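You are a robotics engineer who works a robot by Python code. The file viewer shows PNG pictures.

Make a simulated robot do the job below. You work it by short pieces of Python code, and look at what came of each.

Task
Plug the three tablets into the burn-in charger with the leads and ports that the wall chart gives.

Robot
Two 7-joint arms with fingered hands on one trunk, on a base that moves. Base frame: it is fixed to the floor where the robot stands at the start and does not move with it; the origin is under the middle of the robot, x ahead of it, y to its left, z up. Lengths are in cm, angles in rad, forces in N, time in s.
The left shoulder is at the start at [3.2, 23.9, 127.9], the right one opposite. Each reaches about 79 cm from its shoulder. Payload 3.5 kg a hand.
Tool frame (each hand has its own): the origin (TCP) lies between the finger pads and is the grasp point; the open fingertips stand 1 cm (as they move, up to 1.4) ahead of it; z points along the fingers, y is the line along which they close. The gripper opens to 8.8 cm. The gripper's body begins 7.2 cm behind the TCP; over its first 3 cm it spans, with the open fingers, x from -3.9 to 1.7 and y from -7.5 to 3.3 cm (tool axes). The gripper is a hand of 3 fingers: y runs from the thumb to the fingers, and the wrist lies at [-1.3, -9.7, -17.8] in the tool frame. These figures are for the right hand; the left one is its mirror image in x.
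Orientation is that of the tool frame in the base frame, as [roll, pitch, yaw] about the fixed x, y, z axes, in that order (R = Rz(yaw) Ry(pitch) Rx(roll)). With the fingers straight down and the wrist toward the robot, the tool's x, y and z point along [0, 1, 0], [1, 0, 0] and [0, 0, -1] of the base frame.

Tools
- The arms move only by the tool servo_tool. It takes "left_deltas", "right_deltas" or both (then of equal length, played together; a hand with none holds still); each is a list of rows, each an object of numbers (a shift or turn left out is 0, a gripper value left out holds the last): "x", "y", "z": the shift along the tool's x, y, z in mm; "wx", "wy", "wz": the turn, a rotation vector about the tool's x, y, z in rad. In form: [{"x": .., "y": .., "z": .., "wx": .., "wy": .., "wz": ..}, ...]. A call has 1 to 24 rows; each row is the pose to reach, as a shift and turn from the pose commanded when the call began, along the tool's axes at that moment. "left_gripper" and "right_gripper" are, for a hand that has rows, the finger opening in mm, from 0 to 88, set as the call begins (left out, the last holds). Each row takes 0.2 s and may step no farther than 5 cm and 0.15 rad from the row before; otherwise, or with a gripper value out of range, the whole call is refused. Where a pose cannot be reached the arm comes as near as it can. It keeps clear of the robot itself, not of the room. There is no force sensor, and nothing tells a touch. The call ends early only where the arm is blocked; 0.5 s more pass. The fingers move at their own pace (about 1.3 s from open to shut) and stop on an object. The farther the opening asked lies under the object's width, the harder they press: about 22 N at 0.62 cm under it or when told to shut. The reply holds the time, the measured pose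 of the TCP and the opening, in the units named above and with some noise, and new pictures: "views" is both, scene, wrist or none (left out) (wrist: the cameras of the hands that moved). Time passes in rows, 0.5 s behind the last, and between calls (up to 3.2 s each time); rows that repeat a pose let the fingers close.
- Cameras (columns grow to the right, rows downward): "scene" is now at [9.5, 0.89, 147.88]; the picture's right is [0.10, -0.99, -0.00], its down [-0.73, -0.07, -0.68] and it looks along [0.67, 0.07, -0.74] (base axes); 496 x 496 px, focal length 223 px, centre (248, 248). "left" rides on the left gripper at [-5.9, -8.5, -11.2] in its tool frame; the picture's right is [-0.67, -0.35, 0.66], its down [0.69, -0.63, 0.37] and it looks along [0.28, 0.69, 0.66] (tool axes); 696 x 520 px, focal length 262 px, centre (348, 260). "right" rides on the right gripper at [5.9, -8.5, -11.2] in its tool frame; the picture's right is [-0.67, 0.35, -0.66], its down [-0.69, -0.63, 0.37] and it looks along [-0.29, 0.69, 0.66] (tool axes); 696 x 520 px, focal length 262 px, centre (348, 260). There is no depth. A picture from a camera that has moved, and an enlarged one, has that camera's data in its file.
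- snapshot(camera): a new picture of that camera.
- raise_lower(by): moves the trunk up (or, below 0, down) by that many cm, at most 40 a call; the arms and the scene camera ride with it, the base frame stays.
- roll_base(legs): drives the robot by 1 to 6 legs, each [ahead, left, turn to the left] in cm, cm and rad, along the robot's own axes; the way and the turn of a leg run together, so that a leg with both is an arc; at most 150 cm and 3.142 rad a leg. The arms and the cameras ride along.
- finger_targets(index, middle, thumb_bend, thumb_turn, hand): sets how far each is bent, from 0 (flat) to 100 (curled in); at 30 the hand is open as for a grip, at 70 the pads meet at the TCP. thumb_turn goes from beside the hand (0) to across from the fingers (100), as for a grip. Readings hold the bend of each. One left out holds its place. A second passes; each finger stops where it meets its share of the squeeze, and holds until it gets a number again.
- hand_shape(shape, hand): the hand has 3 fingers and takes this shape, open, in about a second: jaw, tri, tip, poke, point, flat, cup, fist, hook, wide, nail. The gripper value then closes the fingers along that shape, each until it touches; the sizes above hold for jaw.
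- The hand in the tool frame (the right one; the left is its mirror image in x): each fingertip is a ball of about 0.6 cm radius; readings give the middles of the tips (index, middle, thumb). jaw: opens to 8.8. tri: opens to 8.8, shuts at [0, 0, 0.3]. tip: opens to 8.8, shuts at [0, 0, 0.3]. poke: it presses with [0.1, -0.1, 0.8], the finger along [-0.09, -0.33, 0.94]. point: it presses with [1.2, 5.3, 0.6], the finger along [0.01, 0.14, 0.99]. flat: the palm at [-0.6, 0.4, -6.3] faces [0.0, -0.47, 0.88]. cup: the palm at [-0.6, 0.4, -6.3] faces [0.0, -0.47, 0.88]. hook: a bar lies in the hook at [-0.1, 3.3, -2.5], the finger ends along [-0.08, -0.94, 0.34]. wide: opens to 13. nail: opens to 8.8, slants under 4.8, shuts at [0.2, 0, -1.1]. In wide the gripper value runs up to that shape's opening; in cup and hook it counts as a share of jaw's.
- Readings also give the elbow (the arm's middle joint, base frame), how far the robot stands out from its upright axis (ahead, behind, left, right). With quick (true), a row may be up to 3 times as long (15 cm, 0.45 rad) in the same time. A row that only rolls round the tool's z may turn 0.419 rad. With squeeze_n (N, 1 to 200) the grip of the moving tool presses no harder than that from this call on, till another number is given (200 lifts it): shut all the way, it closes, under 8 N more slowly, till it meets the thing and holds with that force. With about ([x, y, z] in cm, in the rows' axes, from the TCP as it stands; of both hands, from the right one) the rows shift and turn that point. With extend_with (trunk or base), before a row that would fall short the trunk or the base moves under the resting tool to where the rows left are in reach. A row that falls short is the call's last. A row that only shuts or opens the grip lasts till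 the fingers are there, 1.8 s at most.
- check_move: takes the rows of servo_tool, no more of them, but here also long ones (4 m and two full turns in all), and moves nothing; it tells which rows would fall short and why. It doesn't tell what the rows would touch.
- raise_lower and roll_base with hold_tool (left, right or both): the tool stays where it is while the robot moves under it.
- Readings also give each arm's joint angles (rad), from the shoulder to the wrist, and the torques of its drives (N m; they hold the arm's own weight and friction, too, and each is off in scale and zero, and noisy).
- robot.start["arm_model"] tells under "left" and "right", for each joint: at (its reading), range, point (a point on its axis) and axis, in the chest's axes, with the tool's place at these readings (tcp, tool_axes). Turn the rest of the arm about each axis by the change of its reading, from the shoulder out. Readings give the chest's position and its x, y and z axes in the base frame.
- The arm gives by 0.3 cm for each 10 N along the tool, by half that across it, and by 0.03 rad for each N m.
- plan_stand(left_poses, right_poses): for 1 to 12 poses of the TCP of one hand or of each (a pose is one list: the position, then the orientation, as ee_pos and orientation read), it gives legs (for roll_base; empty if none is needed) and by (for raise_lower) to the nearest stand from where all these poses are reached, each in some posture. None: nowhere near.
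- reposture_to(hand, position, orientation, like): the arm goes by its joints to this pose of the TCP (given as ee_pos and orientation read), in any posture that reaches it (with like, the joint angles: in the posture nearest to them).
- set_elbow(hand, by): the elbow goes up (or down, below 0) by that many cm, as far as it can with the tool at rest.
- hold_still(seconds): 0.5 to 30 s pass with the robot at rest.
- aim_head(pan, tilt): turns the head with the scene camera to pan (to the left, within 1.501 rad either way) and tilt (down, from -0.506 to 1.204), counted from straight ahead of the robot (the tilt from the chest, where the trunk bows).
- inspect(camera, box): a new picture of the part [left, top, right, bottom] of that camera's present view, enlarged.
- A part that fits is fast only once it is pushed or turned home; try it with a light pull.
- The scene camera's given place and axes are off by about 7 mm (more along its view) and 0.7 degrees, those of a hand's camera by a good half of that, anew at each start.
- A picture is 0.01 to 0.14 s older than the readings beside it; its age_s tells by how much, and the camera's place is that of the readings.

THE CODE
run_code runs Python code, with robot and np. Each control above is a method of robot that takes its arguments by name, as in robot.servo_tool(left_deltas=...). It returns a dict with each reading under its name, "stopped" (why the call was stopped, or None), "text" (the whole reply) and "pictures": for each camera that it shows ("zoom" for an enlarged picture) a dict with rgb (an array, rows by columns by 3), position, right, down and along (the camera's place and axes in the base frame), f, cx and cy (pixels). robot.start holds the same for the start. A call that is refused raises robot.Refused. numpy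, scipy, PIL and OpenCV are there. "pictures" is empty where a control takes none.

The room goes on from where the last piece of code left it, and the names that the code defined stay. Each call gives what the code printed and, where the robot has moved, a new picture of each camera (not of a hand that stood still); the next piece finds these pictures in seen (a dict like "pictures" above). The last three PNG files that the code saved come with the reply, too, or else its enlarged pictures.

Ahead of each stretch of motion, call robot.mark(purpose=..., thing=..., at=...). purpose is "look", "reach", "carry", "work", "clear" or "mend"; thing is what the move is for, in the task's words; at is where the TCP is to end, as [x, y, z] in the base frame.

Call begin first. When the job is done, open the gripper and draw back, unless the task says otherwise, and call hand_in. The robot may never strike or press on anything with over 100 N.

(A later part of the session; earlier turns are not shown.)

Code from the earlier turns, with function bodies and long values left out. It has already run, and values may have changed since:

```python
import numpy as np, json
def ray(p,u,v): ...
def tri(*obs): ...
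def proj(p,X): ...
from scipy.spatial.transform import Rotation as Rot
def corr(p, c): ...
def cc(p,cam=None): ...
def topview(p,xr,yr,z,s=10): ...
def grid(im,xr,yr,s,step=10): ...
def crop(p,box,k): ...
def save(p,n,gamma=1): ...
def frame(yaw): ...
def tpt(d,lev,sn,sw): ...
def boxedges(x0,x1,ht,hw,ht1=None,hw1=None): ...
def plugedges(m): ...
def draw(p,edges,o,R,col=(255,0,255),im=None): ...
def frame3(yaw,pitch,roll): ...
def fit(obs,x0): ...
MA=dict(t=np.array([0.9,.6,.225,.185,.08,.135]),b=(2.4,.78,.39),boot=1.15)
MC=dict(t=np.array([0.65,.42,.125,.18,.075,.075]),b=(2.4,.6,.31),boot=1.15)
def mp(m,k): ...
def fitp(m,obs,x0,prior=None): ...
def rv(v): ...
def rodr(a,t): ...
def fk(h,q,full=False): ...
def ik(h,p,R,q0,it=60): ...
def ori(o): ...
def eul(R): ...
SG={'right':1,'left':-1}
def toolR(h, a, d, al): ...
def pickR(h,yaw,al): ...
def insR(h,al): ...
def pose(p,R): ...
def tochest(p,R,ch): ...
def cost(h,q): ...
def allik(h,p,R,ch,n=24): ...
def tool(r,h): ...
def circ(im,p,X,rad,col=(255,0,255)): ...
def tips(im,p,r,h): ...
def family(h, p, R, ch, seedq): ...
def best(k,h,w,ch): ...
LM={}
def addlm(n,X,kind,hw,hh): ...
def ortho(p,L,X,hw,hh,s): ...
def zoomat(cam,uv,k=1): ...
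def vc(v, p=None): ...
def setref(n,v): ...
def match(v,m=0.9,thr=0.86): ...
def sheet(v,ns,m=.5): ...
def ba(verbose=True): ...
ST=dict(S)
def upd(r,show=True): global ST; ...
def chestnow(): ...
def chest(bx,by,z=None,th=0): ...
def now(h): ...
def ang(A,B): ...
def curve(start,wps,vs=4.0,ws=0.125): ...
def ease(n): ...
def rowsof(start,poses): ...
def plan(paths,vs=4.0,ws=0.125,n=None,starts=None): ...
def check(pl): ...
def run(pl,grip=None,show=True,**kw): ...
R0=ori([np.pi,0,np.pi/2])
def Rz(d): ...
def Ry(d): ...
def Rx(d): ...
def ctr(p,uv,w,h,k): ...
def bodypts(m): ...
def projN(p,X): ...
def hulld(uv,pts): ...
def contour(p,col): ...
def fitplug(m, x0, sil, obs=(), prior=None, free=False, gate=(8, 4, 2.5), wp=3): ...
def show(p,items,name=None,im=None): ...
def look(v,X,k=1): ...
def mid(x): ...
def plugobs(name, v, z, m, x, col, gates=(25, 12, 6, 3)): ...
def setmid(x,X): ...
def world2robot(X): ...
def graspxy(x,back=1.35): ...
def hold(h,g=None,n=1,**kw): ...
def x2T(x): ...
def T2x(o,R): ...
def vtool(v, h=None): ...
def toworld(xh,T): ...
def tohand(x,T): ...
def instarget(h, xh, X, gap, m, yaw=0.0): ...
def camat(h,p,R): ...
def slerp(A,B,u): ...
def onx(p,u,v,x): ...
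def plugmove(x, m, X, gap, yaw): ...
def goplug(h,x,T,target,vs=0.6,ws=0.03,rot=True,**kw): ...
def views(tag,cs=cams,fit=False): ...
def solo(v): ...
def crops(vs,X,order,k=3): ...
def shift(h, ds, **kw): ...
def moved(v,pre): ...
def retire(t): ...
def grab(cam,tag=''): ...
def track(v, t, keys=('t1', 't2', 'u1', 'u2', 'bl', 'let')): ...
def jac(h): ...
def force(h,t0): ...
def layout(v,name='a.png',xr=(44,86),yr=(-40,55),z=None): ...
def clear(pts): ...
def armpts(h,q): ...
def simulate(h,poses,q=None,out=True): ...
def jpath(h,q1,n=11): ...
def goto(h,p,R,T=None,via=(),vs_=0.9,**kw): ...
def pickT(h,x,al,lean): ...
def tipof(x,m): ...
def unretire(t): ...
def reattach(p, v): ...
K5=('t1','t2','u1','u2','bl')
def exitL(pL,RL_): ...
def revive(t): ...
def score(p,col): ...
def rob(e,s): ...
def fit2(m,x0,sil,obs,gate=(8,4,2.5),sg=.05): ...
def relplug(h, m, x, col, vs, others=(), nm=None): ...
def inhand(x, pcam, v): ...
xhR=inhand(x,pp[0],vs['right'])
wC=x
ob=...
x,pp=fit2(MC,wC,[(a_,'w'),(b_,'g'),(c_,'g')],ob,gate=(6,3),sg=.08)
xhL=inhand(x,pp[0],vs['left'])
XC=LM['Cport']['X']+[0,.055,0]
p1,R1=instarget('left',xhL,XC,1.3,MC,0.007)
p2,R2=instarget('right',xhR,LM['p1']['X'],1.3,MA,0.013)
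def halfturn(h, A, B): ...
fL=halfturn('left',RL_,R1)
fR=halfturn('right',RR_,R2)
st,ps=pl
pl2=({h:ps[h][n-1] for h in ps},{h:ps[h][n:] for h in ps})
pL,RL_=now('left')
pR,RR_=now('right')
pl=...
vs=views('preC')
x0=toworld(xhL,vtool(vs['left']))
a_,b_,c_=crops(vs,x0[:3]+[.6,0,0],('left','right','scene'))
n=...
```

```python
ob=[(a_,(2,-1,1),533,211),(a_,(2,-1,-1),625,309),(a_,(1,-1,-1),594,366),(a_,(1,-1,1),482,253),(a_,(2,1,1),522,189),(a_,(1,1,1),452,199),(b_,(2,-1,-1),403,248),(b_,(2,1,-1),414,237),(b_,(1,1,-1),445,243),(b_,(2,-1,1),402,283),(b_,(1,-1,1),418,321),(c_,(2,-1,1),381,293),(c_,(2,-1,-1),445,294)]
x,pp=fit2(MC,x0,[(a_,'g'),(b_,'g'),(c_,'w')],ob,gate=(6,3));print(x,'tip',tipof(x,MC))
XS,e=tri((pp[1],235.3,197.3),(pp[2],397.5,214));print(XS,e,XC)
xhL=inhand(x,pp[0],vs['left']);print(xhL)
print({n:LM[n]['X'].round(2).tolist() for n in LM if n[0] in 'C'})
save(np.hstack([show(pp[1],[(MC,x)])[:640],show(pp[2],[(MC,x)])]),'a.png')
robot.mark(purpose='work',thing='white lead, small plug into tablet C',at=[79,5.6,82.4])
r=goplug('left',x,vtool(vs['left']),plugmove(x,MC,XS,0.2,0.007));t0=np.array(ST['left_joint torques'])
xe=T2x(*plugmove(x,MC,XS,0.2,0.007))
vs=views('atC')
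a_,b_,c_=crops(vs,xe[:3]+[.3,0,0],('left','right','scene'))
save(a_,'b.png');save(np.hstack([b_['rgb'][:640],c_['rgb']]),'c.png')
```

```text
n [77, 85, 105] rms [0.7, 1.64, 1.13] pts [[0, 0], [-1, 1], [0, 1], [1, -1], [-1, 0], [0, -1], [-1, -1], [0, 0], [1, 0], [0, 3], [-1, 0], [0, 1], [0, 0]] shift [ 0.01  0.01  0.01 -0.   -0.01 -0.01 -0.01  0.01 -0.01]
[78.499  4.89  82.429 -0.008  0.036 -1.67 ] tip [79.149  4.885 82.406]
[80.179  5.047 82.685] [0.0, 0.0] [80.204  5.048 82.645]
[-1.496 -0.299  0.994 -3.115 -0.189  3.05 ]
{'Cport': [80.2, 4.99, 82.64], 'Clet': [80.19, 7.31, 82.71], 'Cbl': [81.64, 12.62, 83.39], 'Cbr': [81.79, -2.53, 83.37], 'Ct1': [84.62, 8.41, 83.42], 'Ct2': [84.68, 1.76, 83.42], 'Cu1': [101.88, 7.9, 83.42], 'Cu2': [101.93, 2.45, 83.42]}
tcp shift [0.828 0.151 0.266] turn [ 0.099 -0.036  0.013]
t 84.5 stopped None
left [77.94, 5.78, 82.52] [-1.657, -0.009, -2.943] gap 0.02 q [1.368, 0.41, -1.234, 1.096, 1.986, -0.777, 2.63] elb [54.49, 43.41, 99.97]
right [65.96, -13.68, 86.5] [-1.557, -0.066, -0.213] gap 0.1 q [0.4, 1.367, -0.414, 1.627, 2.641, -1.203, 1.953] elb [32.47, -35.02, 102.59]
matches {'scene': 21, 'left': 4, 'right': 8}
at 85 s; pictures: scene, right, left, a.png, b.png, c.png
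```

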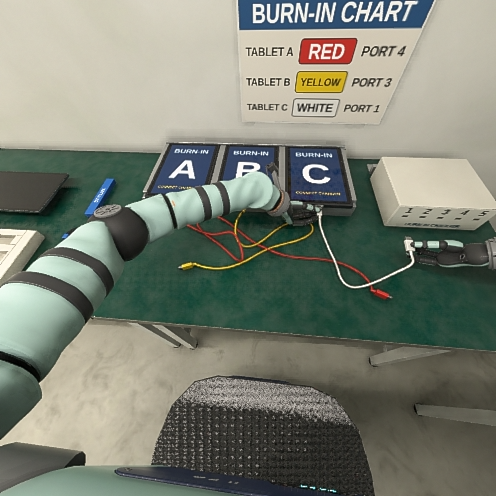

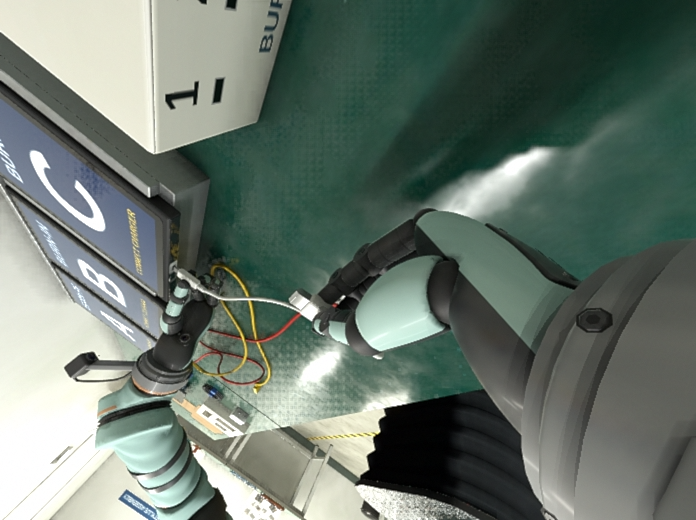

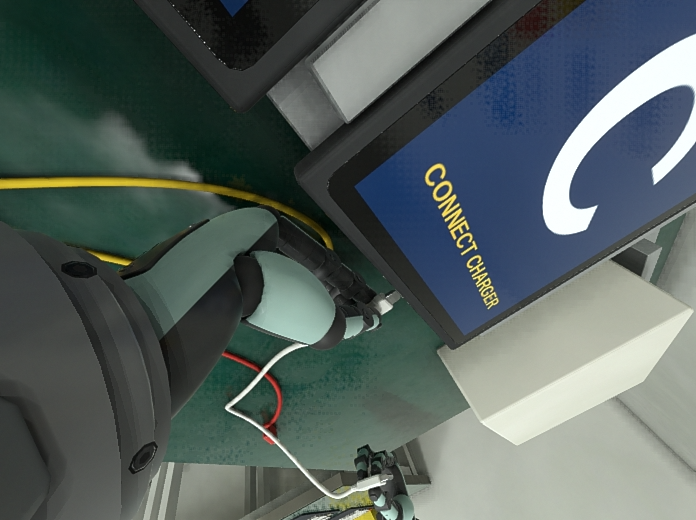

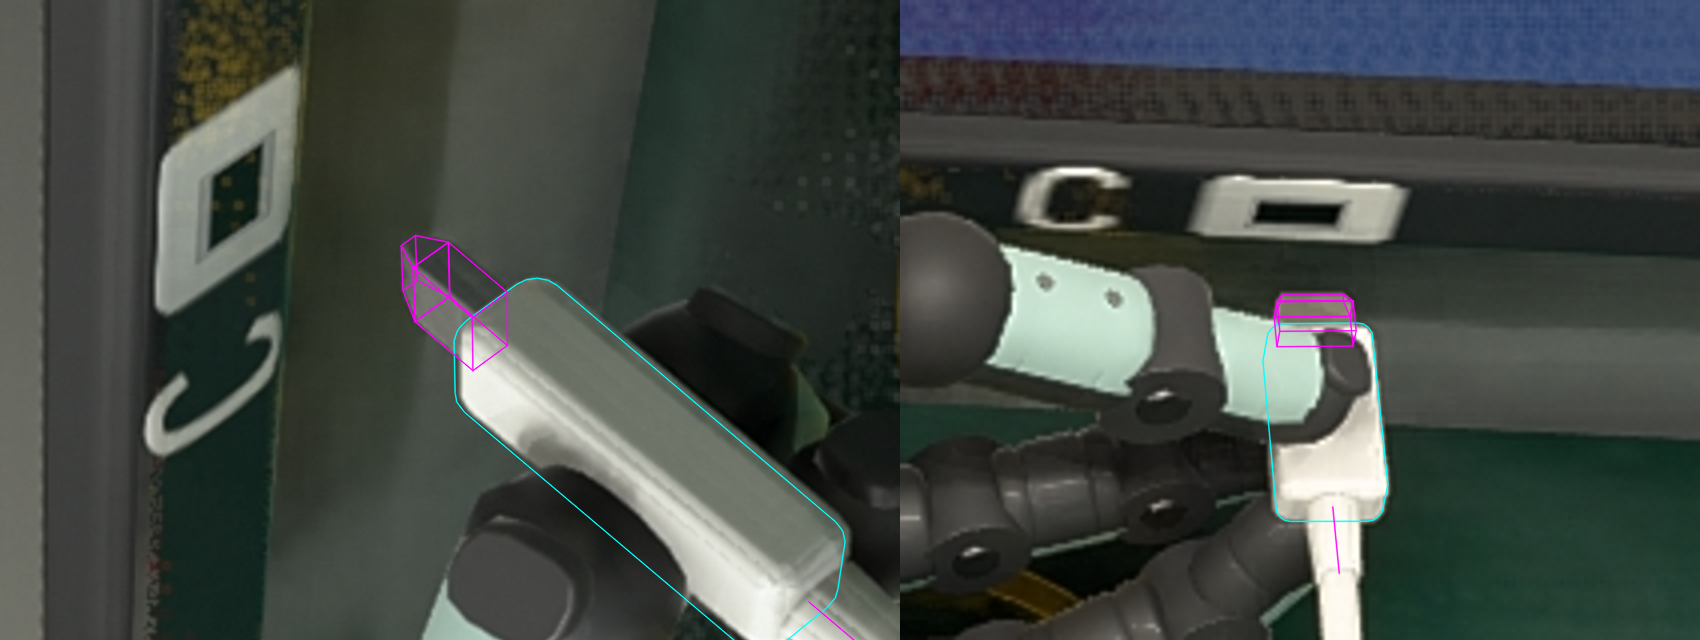

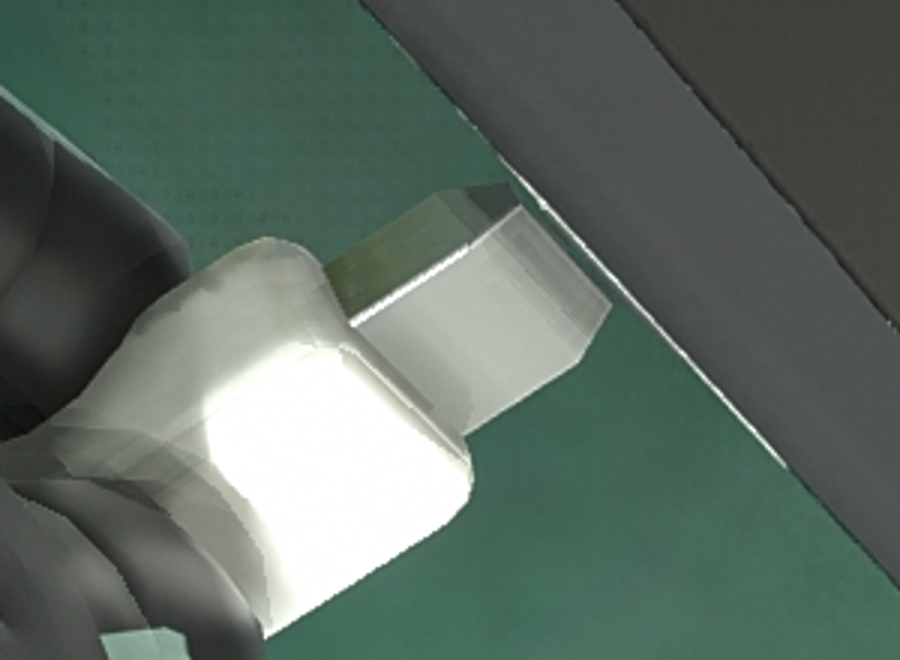

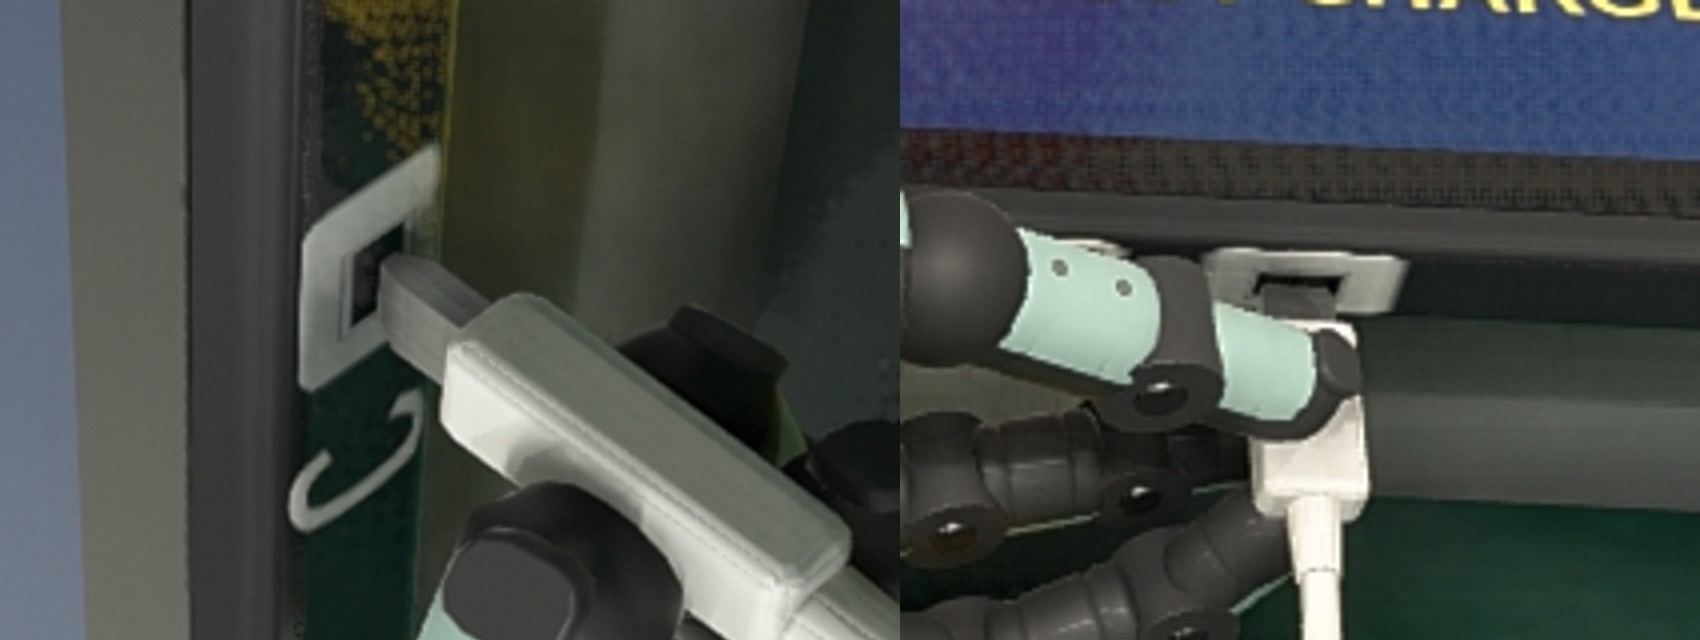

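```python
ob=[(a_,(2,-1,1),521,206),(a_,(2,-1,-1),612,305),(a_,(1,-1,-1),582,361),(a_,(1,-1,1),470,246),(a_,(2,1,1),510,183),(a_,(1,1,1),441,191),(b_,(2,-1,-1),382,261),(b_,(2,1,-1),394,252),(b_,(1,1,-1),427,259),(c_,(2,-1,1),366,284),(c_,(2,-1,-1),431,289)]
x,pp=fit2(MC,xe,[(a_,'g'),(b_,'g'),(c_,'w')],ob,gate=(6,3));print(x,'tip',tipof(x,MC))
print(tri((pp[1],378,274.5),(pp[2],398,287)))
save(np.hstack([show(pp[1],[(MC,x)])[:640],show(pp[2],[(MC,x)])]),'a.png')
```

```text
n [90, 68, 82] rms [0.83, 1.07, 0.97] pts [[0, 1], [-1, 0], [0, 0], [1, 0], [-1, 1], [0, -1], [0, 0], [0, 0], [1, -1], [0, 0], [-1, 0]] shift [ 0.02 -0.01  0.01 -0.02  0.   -0.   -0.01  0.01 -0.01]
[79.454  5.068 82.674  0.008 -0.023 -1.565] tip [80.104  5.073 82.689]
(array([80.167,  5.038, 82.681]), [0.0, 0.0])
at 85 s; pictures: a.png
```

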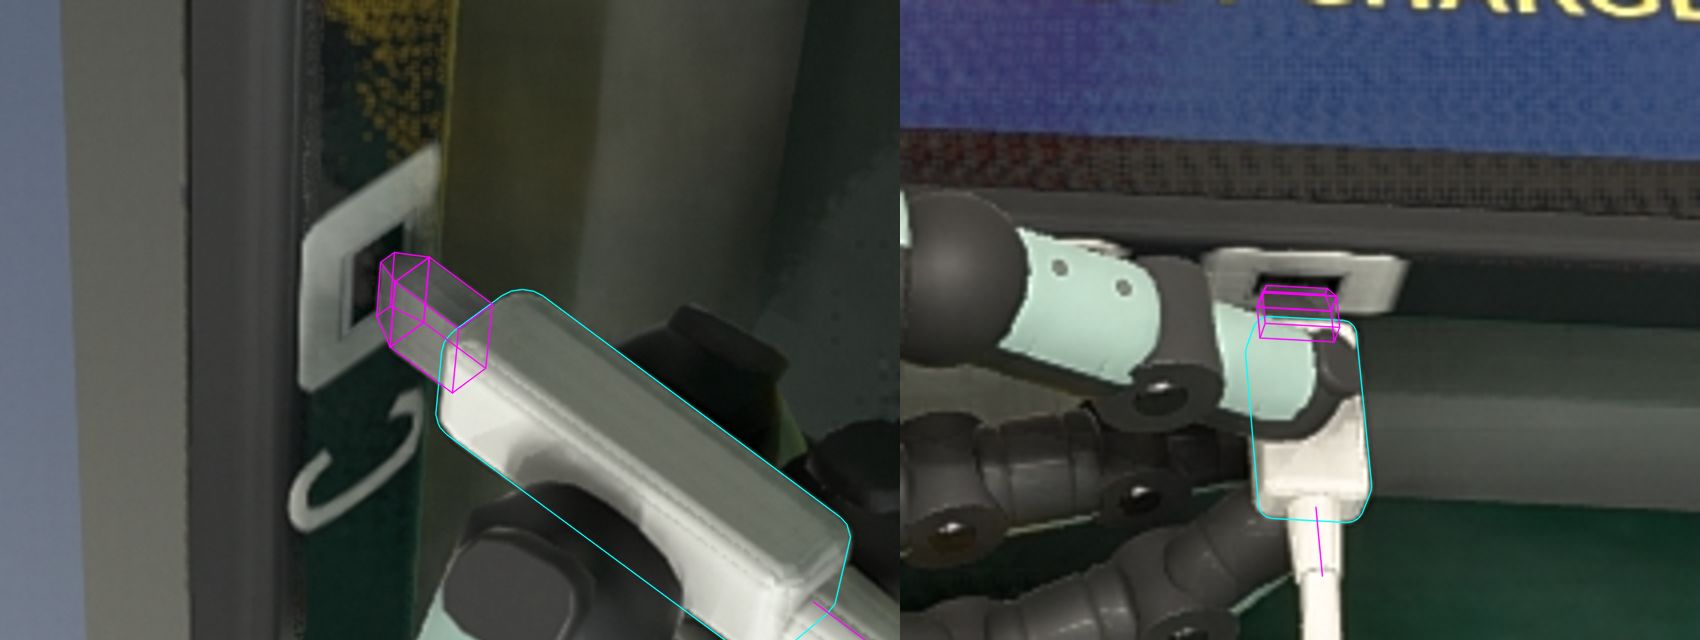

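```python
retire('C');p0=now('left')[0]
r=shift('left',[[k,-.03,0.02] for k in (.12,.3,.5,.7)])
print(now('left')[0]-p0,force('left',t0))
vs=views('inC',('right','scene'));print(track(vs['scene'],'C',K5))
b_,c_=crops(vs,XS-[.5,0,0],('right','scene'))
save(np.hstack([b_['rgb'][:640],c_['rgb']]),'a.png')
```

```text
t 85.7 stopped None
left [78.35, 5.61, 82.33] [-1.66, -0.01, -2.947] gap 0.02 q [1.37, 0.389, -1.218, 1.049, 2.011, -0.801, 2.599] elb [54.57, 42.51, 99.91]
right [65.99, -13.62, 86.43] [-1.556, -0.07, -0.214] gap 0.12 q [0.401, 1.365, -0.415, 1.625, 2.639, -1.204, 1.955] elb [32.47, -35.02, 102.59]
[ 0.41 -0.17 -0.19] [ 9.8 -4.5 -1.5]
matches {'right': 6, 'scene': 16}
(array([0.067, 0.   , 0.   ]), 4)
at 86 s; pictures: scene, left, a.png
```

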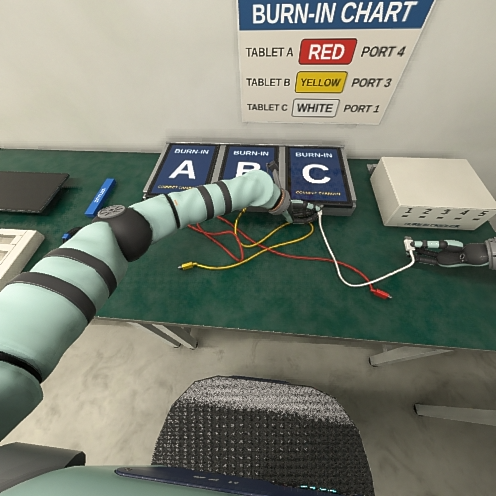

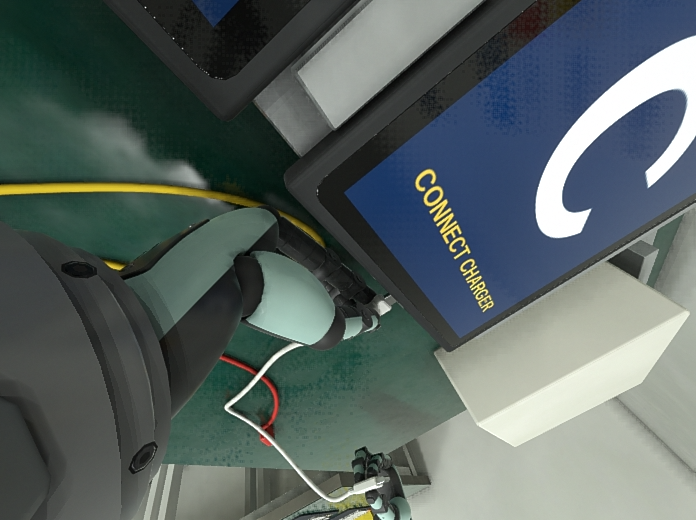

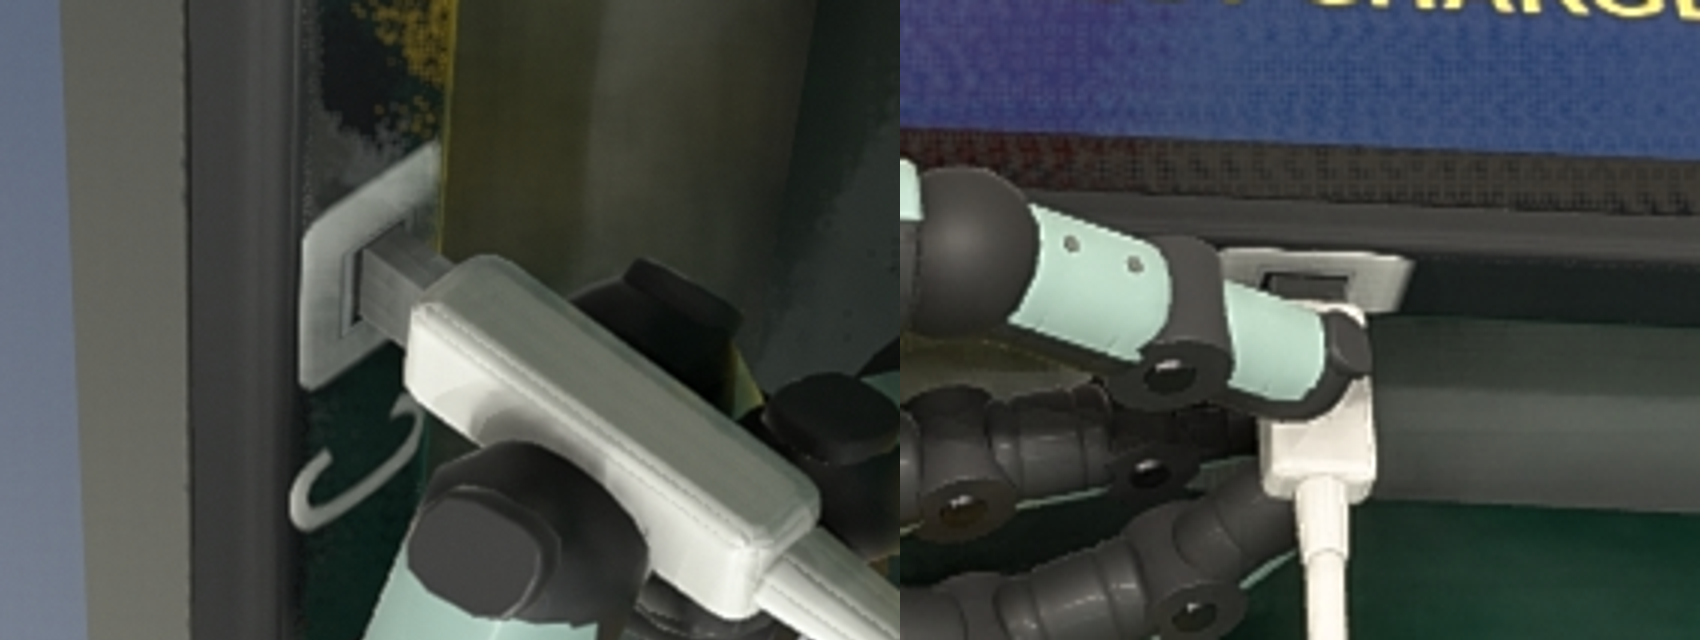

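```python
p0=now('left')[0]
r=shift('left',[[k,.2*k,0.05*k] for k in (.2,.4,.55,.68)])
print(now('left')[0]-p0,force('left',t0))
vs=views('inC2',('right','scene'));print(track(vs['scene'],'C',K5))
b_,c_=crops(vs,XS-[.5,0,0],('right','scene'));b1=b_
save(np.hstack([b_['rgb'][:640],c_['rgb']]),'a.png')
```

```text
t 86.9 stopped None
left [78.89, 5.66, 82.4] [-1.661, -0.011, -2.951] gap 0.02 q [1.37, 0.377, -1.201, 1.011, 2.035, -0.826, 2.567] elb [54.52, 42.23, 99.78]
right [66.0, -13.64, 86.41] [-1.556, -0.068, -0.215] gap 0.12 q [0.403, 1.363, -0.415, 1.623, 2.639, -1.204, 1.955] elb [32.66, -34.67, 102.58]
[0.54 0.05 0.07] [11.  -0.8  1.5]
matches {'right': 6, 'scene': 16}
(array([0.067, 0.   , 0.   ]), 4)
at 87 s; pictures: scene, left, a.png
```

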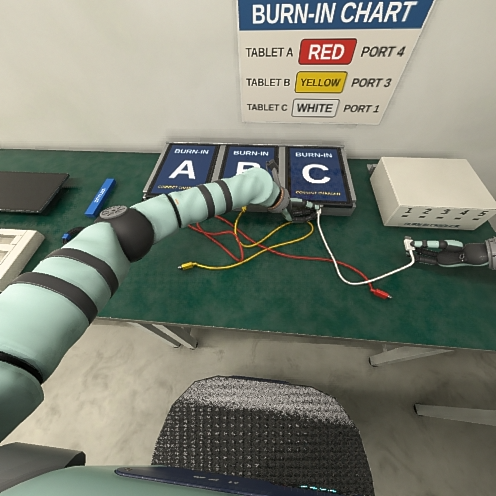

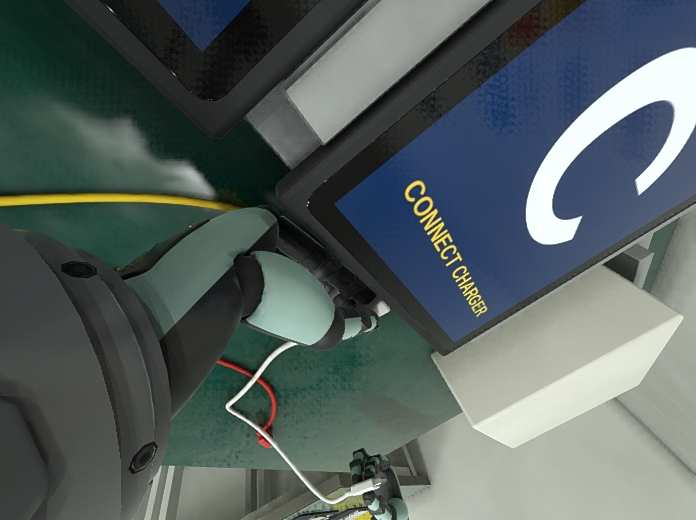

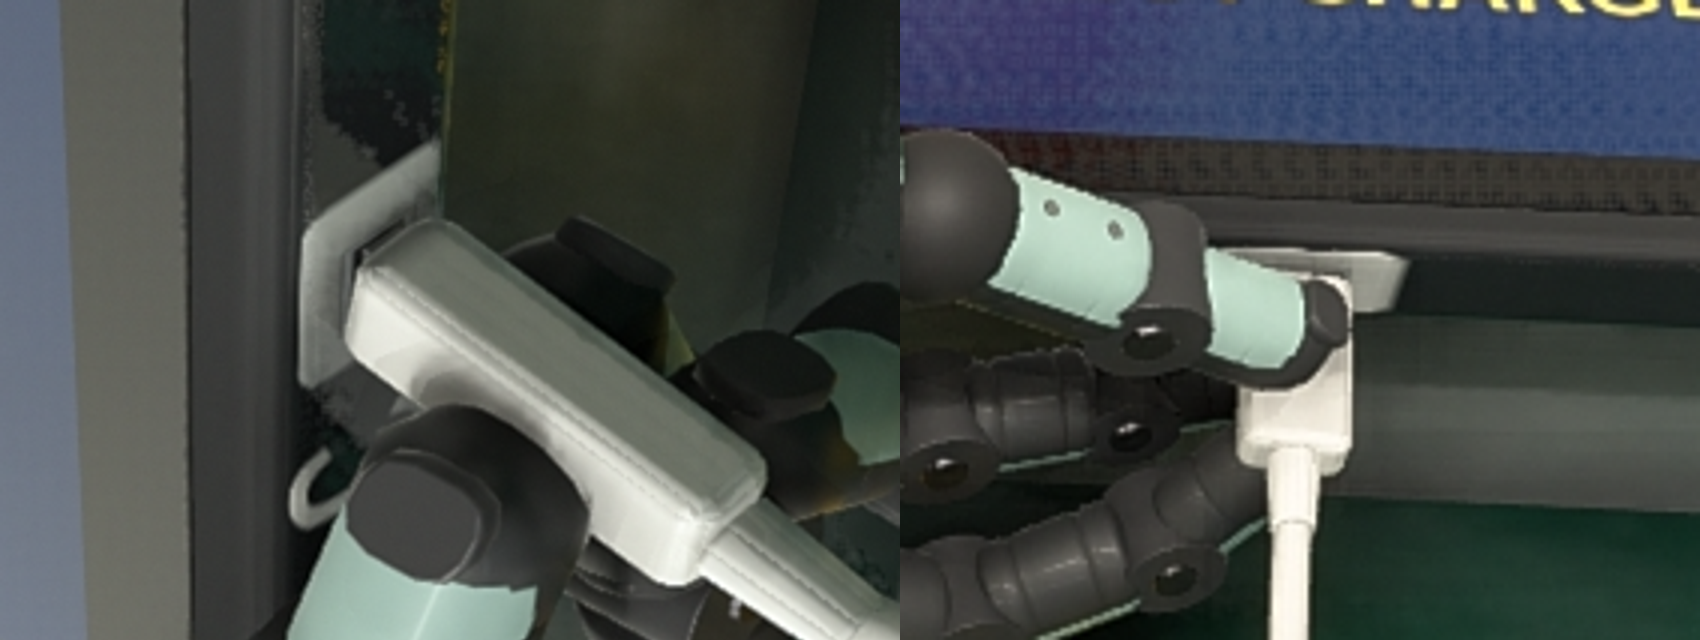

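```python
r=shift('left',[[.15,0,0],[.3,0,0]]);print(force('left',t0))
vs=views('inC3',('right','scene'));print(track(vs['scene'],'C',K5))
b_,c_=crops(vs,XS-[.5,0,0],('right','scene'))
save(np.hstack([b1['rgb'],b_['rgb']]),'a.png');b1=b_
```

```text
t 87.4 stopped None
left [78.93, 5.69, 82.52] [-1.659, -0.011, -2.95] gap 0.02 q [1.372, 0.367, -1.194, 0.991, 2.042, -0.834, 2.557] elb [54.6, 42.1, 99.64]
right [65.94, -13.63, 86.45] [-1.555, -0.071, -0.214] gap 0.12 q [0.403, 1.363, -0.417, 1.623, 2.639, -1.204, 1.955] elb [32.66, -34.67, 102.58]
[17.8 -4.5  0.3]
matches {'right': 6, 'scene': 16}
(array([ 0.067, -0.05 ,  0.   ]), 4)
at 87 s; pictures: scene, a.png
```

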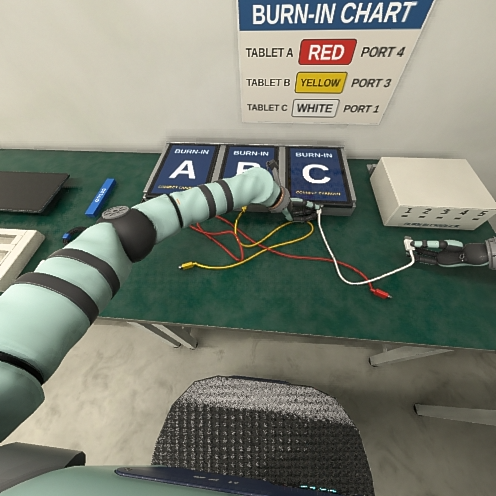

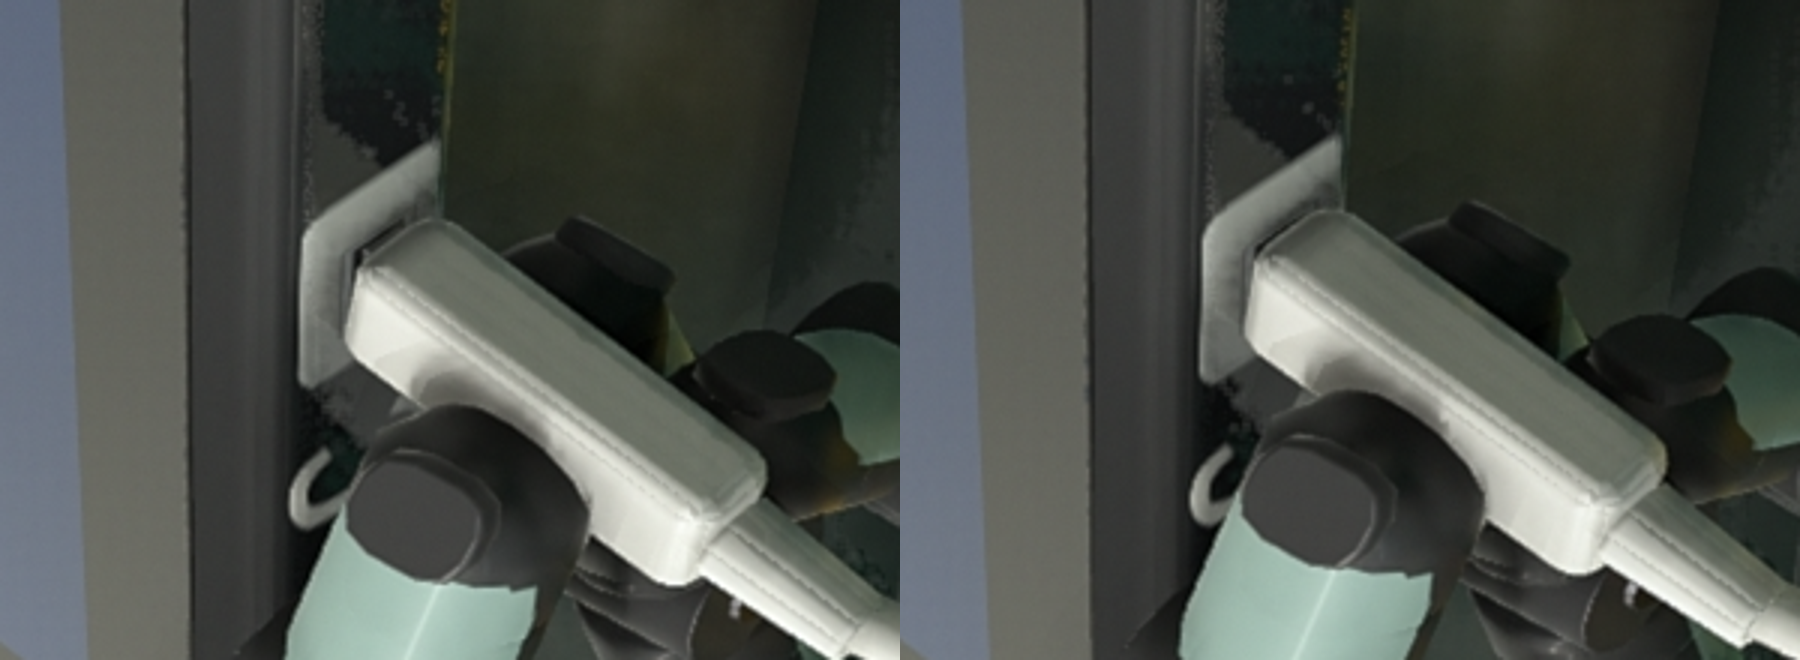

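```python
xe=np.array([80.2,5.0,82.68,.008,0,-1.57])
x,pp=fit2(MC,xe,[(b_,'g'),(c_,'w')],[],gate=(10,6,3),sg=.02);print(x)
r=shift('left',[[-.3,0,0],[-.6,0,0],[-.85,0,0]]);print(force('left',t0))
vs=views('inC4',('right','scene'));print(track(vs['scene'],'C',K5))
b_=crops(vs,XS-[.5,0,0],('right',))[0]
save(np.hstack([show(pp[0],[(MC,x)]),b_['rgb']]),'a.png')
```

```text
n [108, 104] rms [1.26, 1.46] pts [] shift [ 0.  0.  0. -0. -0. -0.]
[80.24   4.962 82.787 -0.048 -0.066 -1.802]
t 88.3 stopped None
left [78.76, 5.73, 82.57] [-1.658, -0.01, -2.944] gap 0.02 q [1.37, 0.387, -1.211, 1.042, 2.011, -0.803, 2.595] elb [54.47, 42.68, 99.88]
right [66.02, -13.59, 86.42] [-1.556, -0.07, -0.213] gap 0.13 q [0.4, 1.365, -0.414, 1.627, 2.639, -1.203, 1.955] elb [32.58, -34.9, 103.12]
[-2.   0.6 -0.7]
matches {'right': 6, 'scene': 16}
(array([ 0.067, -0.017,  0.   ]), 4)
at 88 s; pictures: scene, a.png
```

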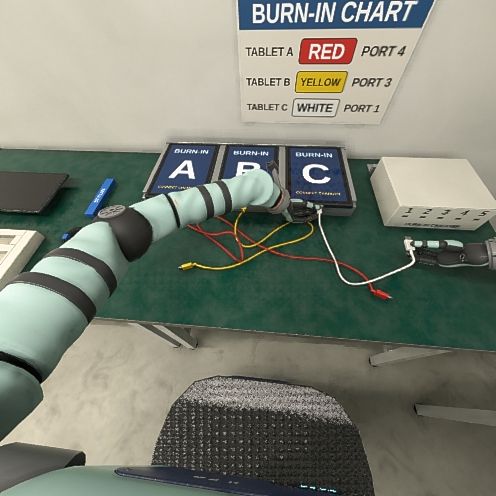

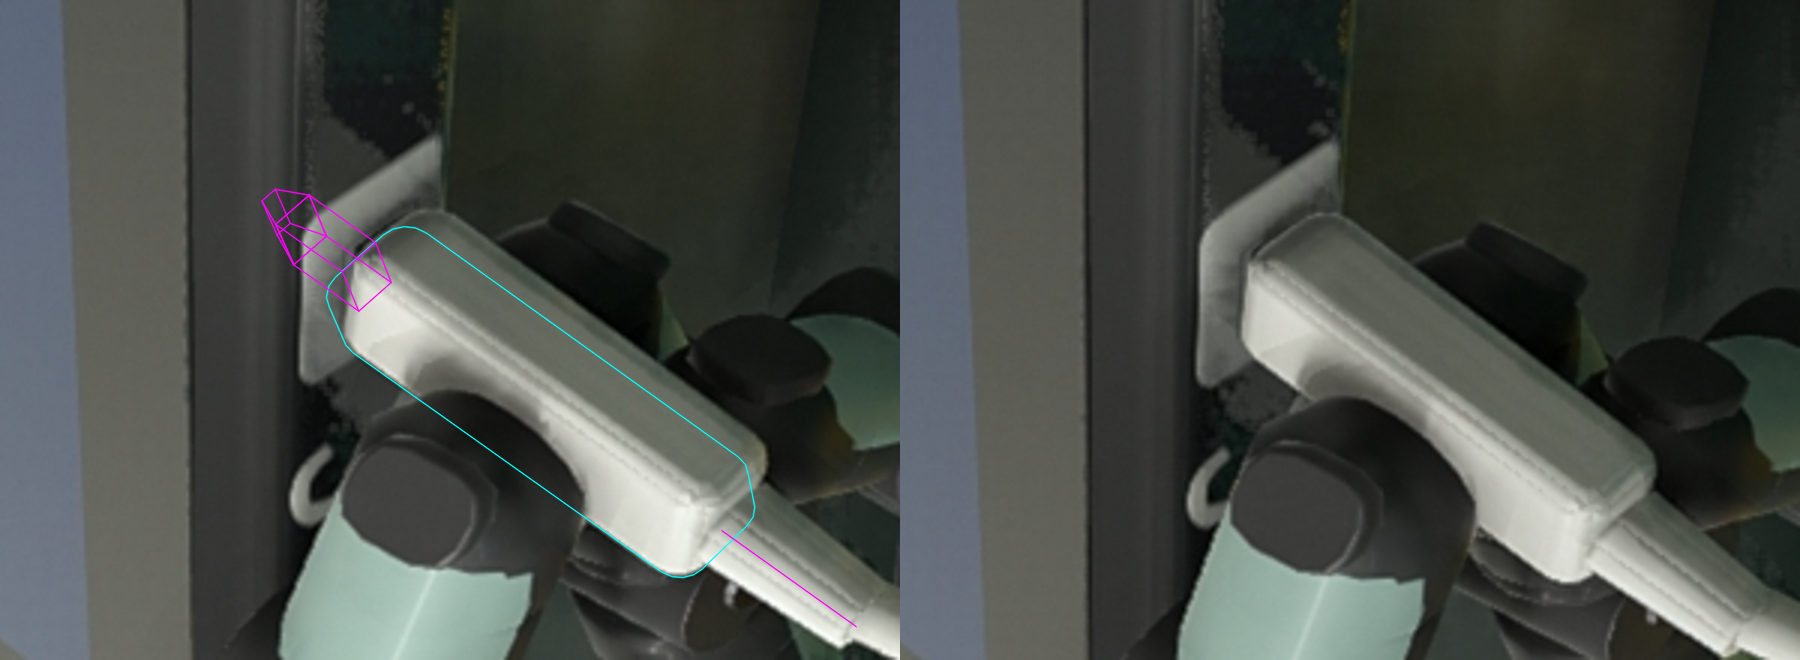

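```python
robot.mark(purpose='clear',thing='white lead, small plug in tablet C',at=[63,20,89])
r=hold('left',18)
pL,RL_=now('left');pR,RR_=now('right');X1=LM['p1']['X']
Ro=Rz(-45)@Ry(-12)@R0;po=[63,20,89];c=camat('left',po,Ro);print(c['position'],proj(c,X1))
p2,R2=instarget('right',xhR,X1,1.3,MA,0.013);print(p2)
pl=plan({'left':[(pL+[-.5,2.2,0.1],RL_),(pL+[-5,4,4],slerp(RL_,Ro,.15)),(po,Ro)],'right':[(p2+[-2.5,.5,1],R2),(p2,R2)]},ws=.125,vs=3);check(pl)
for h in pl[1]: print(h,min(r_[2] for r_ in simulate(h,pl[1][h],out=False)))
_=simulate('right',pl[1]['right'][-1:]+[(p2+[2.7,0,0],R2)])
```

```text
t 90.1 stopped None
left [78.61, 5.73, 82.61] [-1.659, -0.01, -2.944] gap 1.76 q [1.37, 0.393, -1.213, 1.049, 2.011, -0.805, 2.599] elb [54.5, 42.61, 99.97]
right [65.97, -13.6, 86.45] [-1.556, -0.07, -0.214] gap 0.13 q [0.4, 1.367, -0.414, 1.628, 2.641, -1.203, 1.953] elb [32.58, -34.9, 103.12]
[51.347 23.252 98.084] [394.491 112.415]
[ 74.536 -18.02   82.885]
23 rows: every row is in reach
left fingertips at the last pose, as now bent (base frame): [[63.7, 18.6, 89.1], [64.7, 19.6, 89.1], [61.9, 21.1, 88.4]]
right fingertips at the last pose, as now bent (base frame): [[75.2, -17.8, 82.3], [73.8, -17.5, 82.1], [74.7, -17.8, 83.7]]
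left 15.828931484085132
right 14.226808677928844
  [ 0.77  1.09 -0.57  0.98  2.67 -1.55  1.89] [ 41. -30.  99.] clear 14.2 err 0.000
  [ 0.9   1.   -0.6   0.77  2.67 -1.65  1.88] [ 44. -28.  99.] clear 14.2 err 0.000
  [ 0.9   1.   -0.6   0.77  2.67 -1.65  1.88] [ 44. -28.  99.] clear 14.2 err 0.000
at 90 s; pictures: scene, left
```

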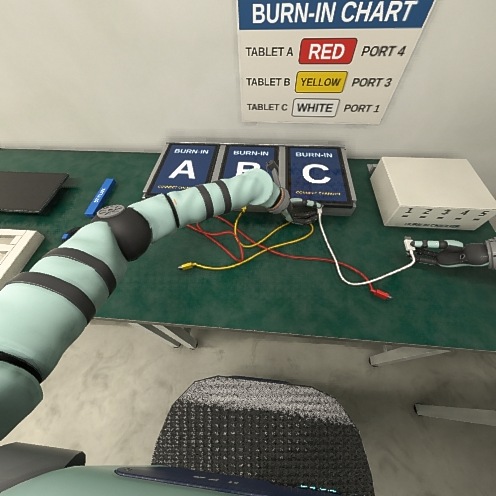

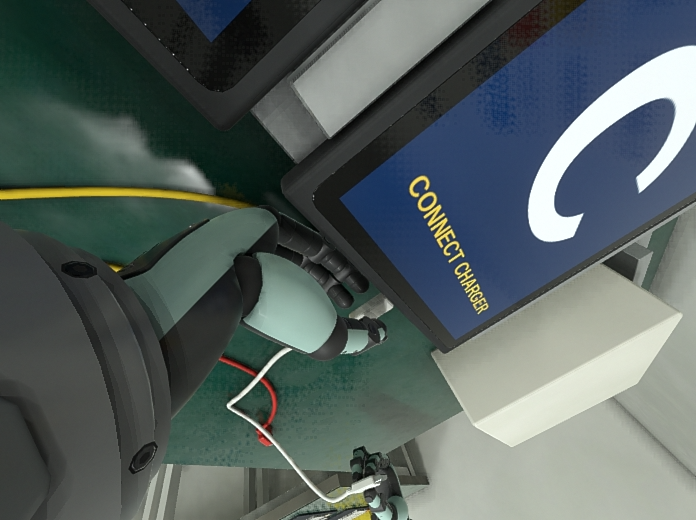

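```python
robot.mark(purpose='carry',thing='white lead, big plug to port 1',at=list(map(float,p2)))
r=run(pl);revive('C');LM.pop('nCport');print(ST['right_fingertips'])
vs=views('pre1')
x0=toworld(xhR,vtool(vs['right']));print(x0)
a_,b_,c_=crops(vs,x0[:3]+[.8,0,0],('right','left','scene'))
for p,n in zip((a_,b_,c_),'abc'): save(p,n+'.png')
```

```text
t 95.3 stopped None
left [62.98, 19.97, 89.11] [2.933, -0.003, 0.784] gap 1.76 q [1.532, 1.023, -1.424, 2.258, 0.922, -1.018, 1.422] elb [51.14, 58.17, 110.72]
right [74.61, -17.96, 82.83] [-1.562, -0.068, -0.223] gap 0.13 q [0.733, 1.063, -0.457, 1.002, 2.597, -1.593, 1.946] elb [40.71, -29.37, 97.73]
[[0.54, 0.57, 0.29], [-0.98, 0.57, 0.28], [0.09, -0.77, 0.26]]
matches {'scene': 27, 'left': 10, 'right': 4}
[ 76.184 -17.005  82.677   0.009   0.001   1.57 ]
at 95 s; pictures: scene, right, left, a.png, b.png, c.png
```

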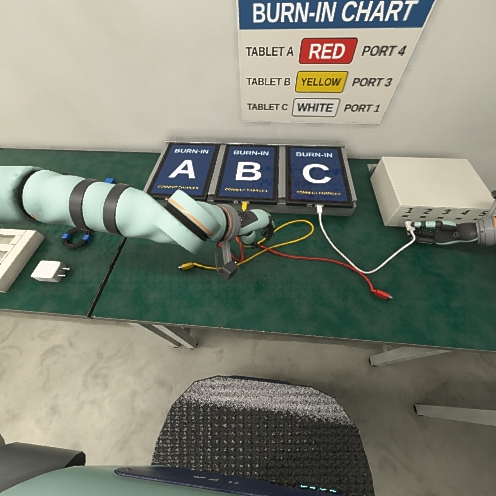

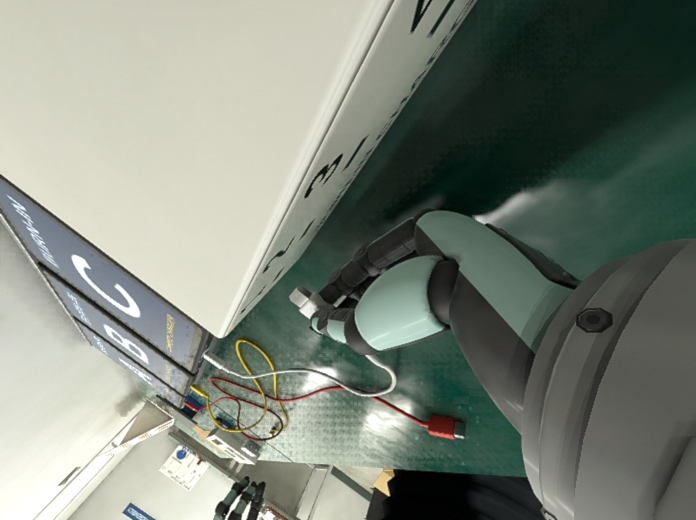

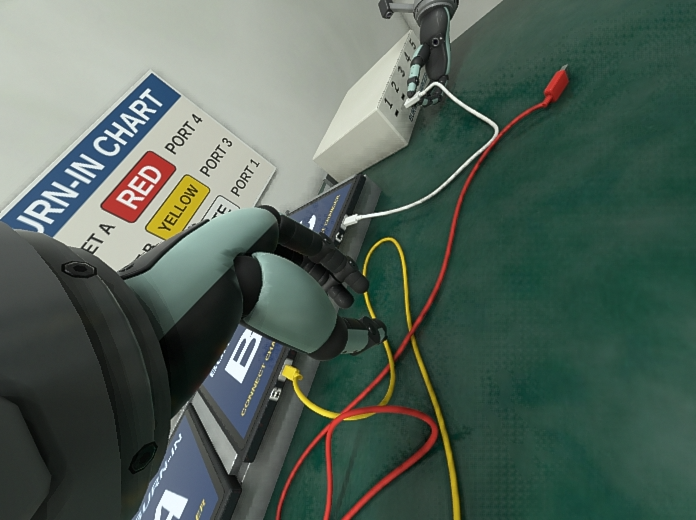

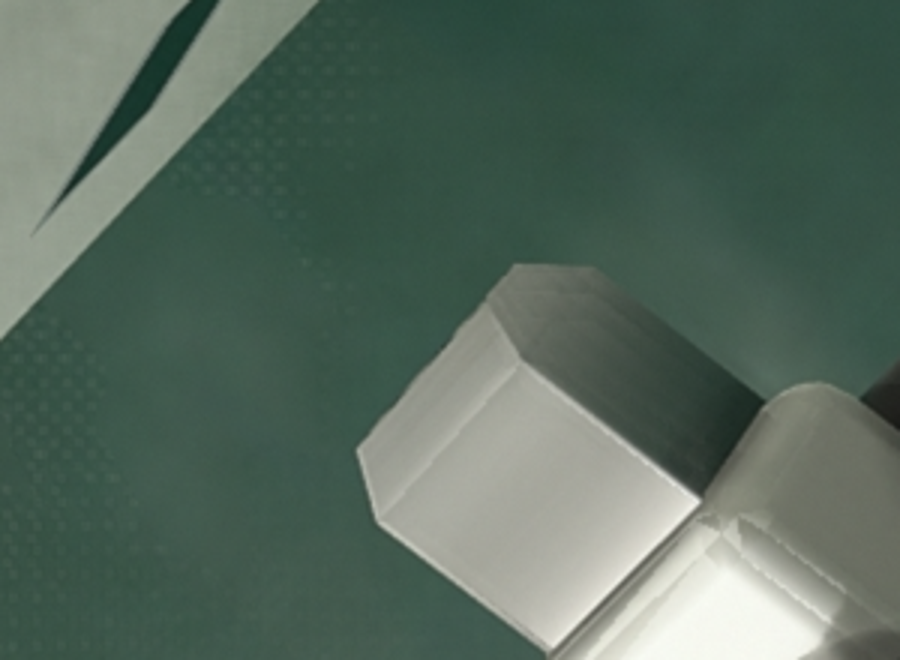

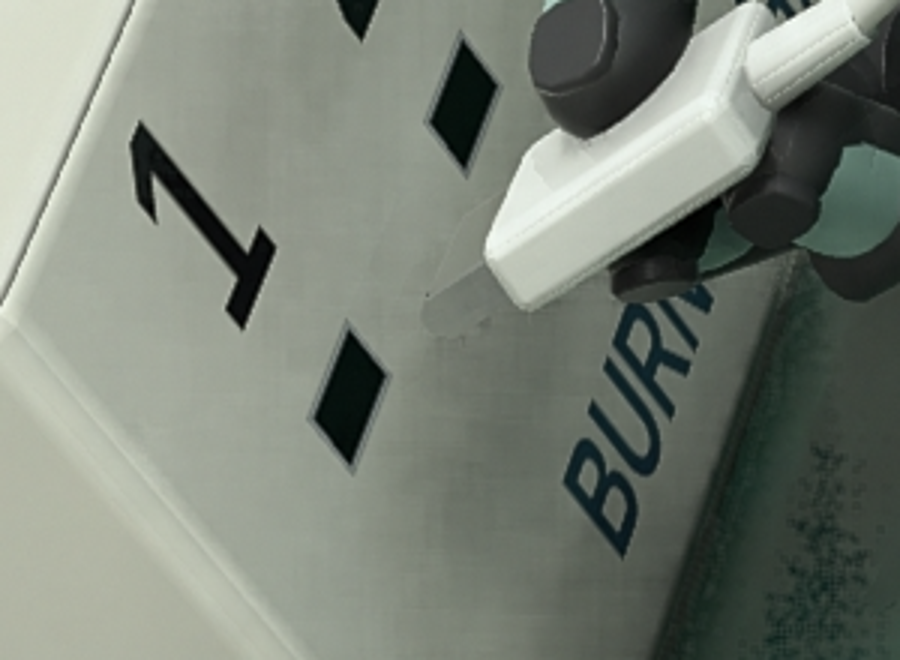

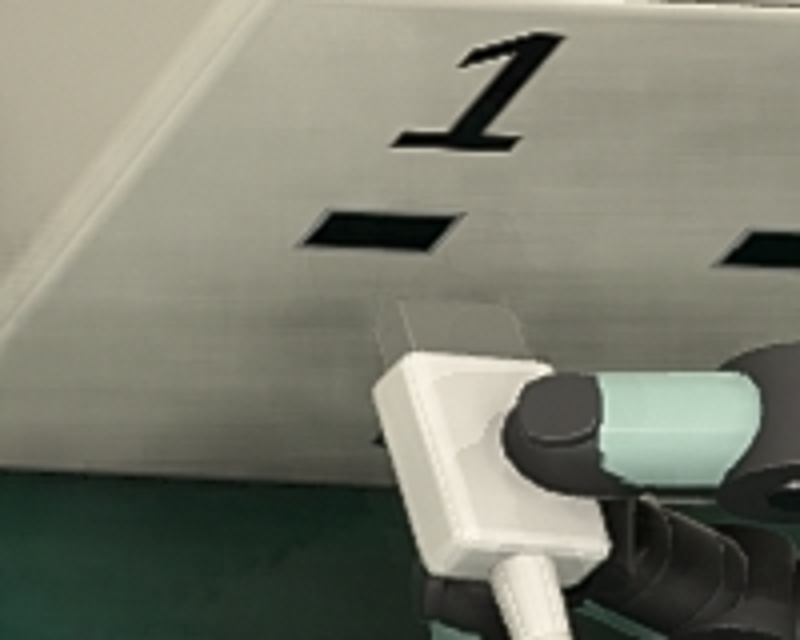

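```python
_score2=score
def score(p,col):
    if not isinstance(col,str): return p['rgb'].astype('f4').min(2)-col
    return _score2(p,col)
ob=[(a_,(2,1,1),487,298),(a_,(2,-1,1),515,264),(a_,(1,-1,1),594,267),(a_,(1,1,1),520,358),(a_,(2,1,-1),357,452),(a_,(1,1,-1),378,523),(a_,(0,1,1),701,501),(b_,(2,1,-1),422,303),(b_,(1,-1,-1),447,340),(c_,(1,1,-1),399,303)]
x,pp=fit2(MA,x0,[(a_,'g'),(b_,158),(c_,138)],ob,gate=(6,3));print(x,'tip',tipof(x,MA))
XS,e=tri((pp[1],350,397.3),(pp[2],380,230.5));print(XS,e,X1)
print([onx(pp[1],*uv,XS[0]) for uv in ((349,329),(386,376),(352,466),(313,418))])
xhR=inhand(x,pp[0],vs['right']);print(xhR)
save(np.hstack([show(pp[1],[(MA,x)])[:640],show(pp[2],[(MA,x)])]),'a.png')
```

```text
n [28, 101, 108] rms [1.28, 0.91, 0.79] pts [[0, 2], [0, 1], [0, -1], [1, -1], [1, 0], [-2, 0], [0, -1], [-1, 3], [2, -2], [0, 0]] shift [-0.01  0.    0.    0.    0.02 -0.03  0.   -0.02  0.02]
[ 76.056 -17.234  82.954  -0.012  -0.011   1.631] tip [ 76.956 -17.246  82.963]
[ 78.349 -17.22   82.611] [0.01, 0.01] [ 78.259 -17.087  82.686]
[array([ 78.349, -17.878,  82.892]), array([ 78.349, -17.87 ,  82.322]), array([ 78.349, -16.597,  82.306]), array([ 78.349, -16.599,  82.893])]
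[ 1.225  0.021  0.963  0.06  -0.21  -3.088]
at 95 s; pictures: a.png
```

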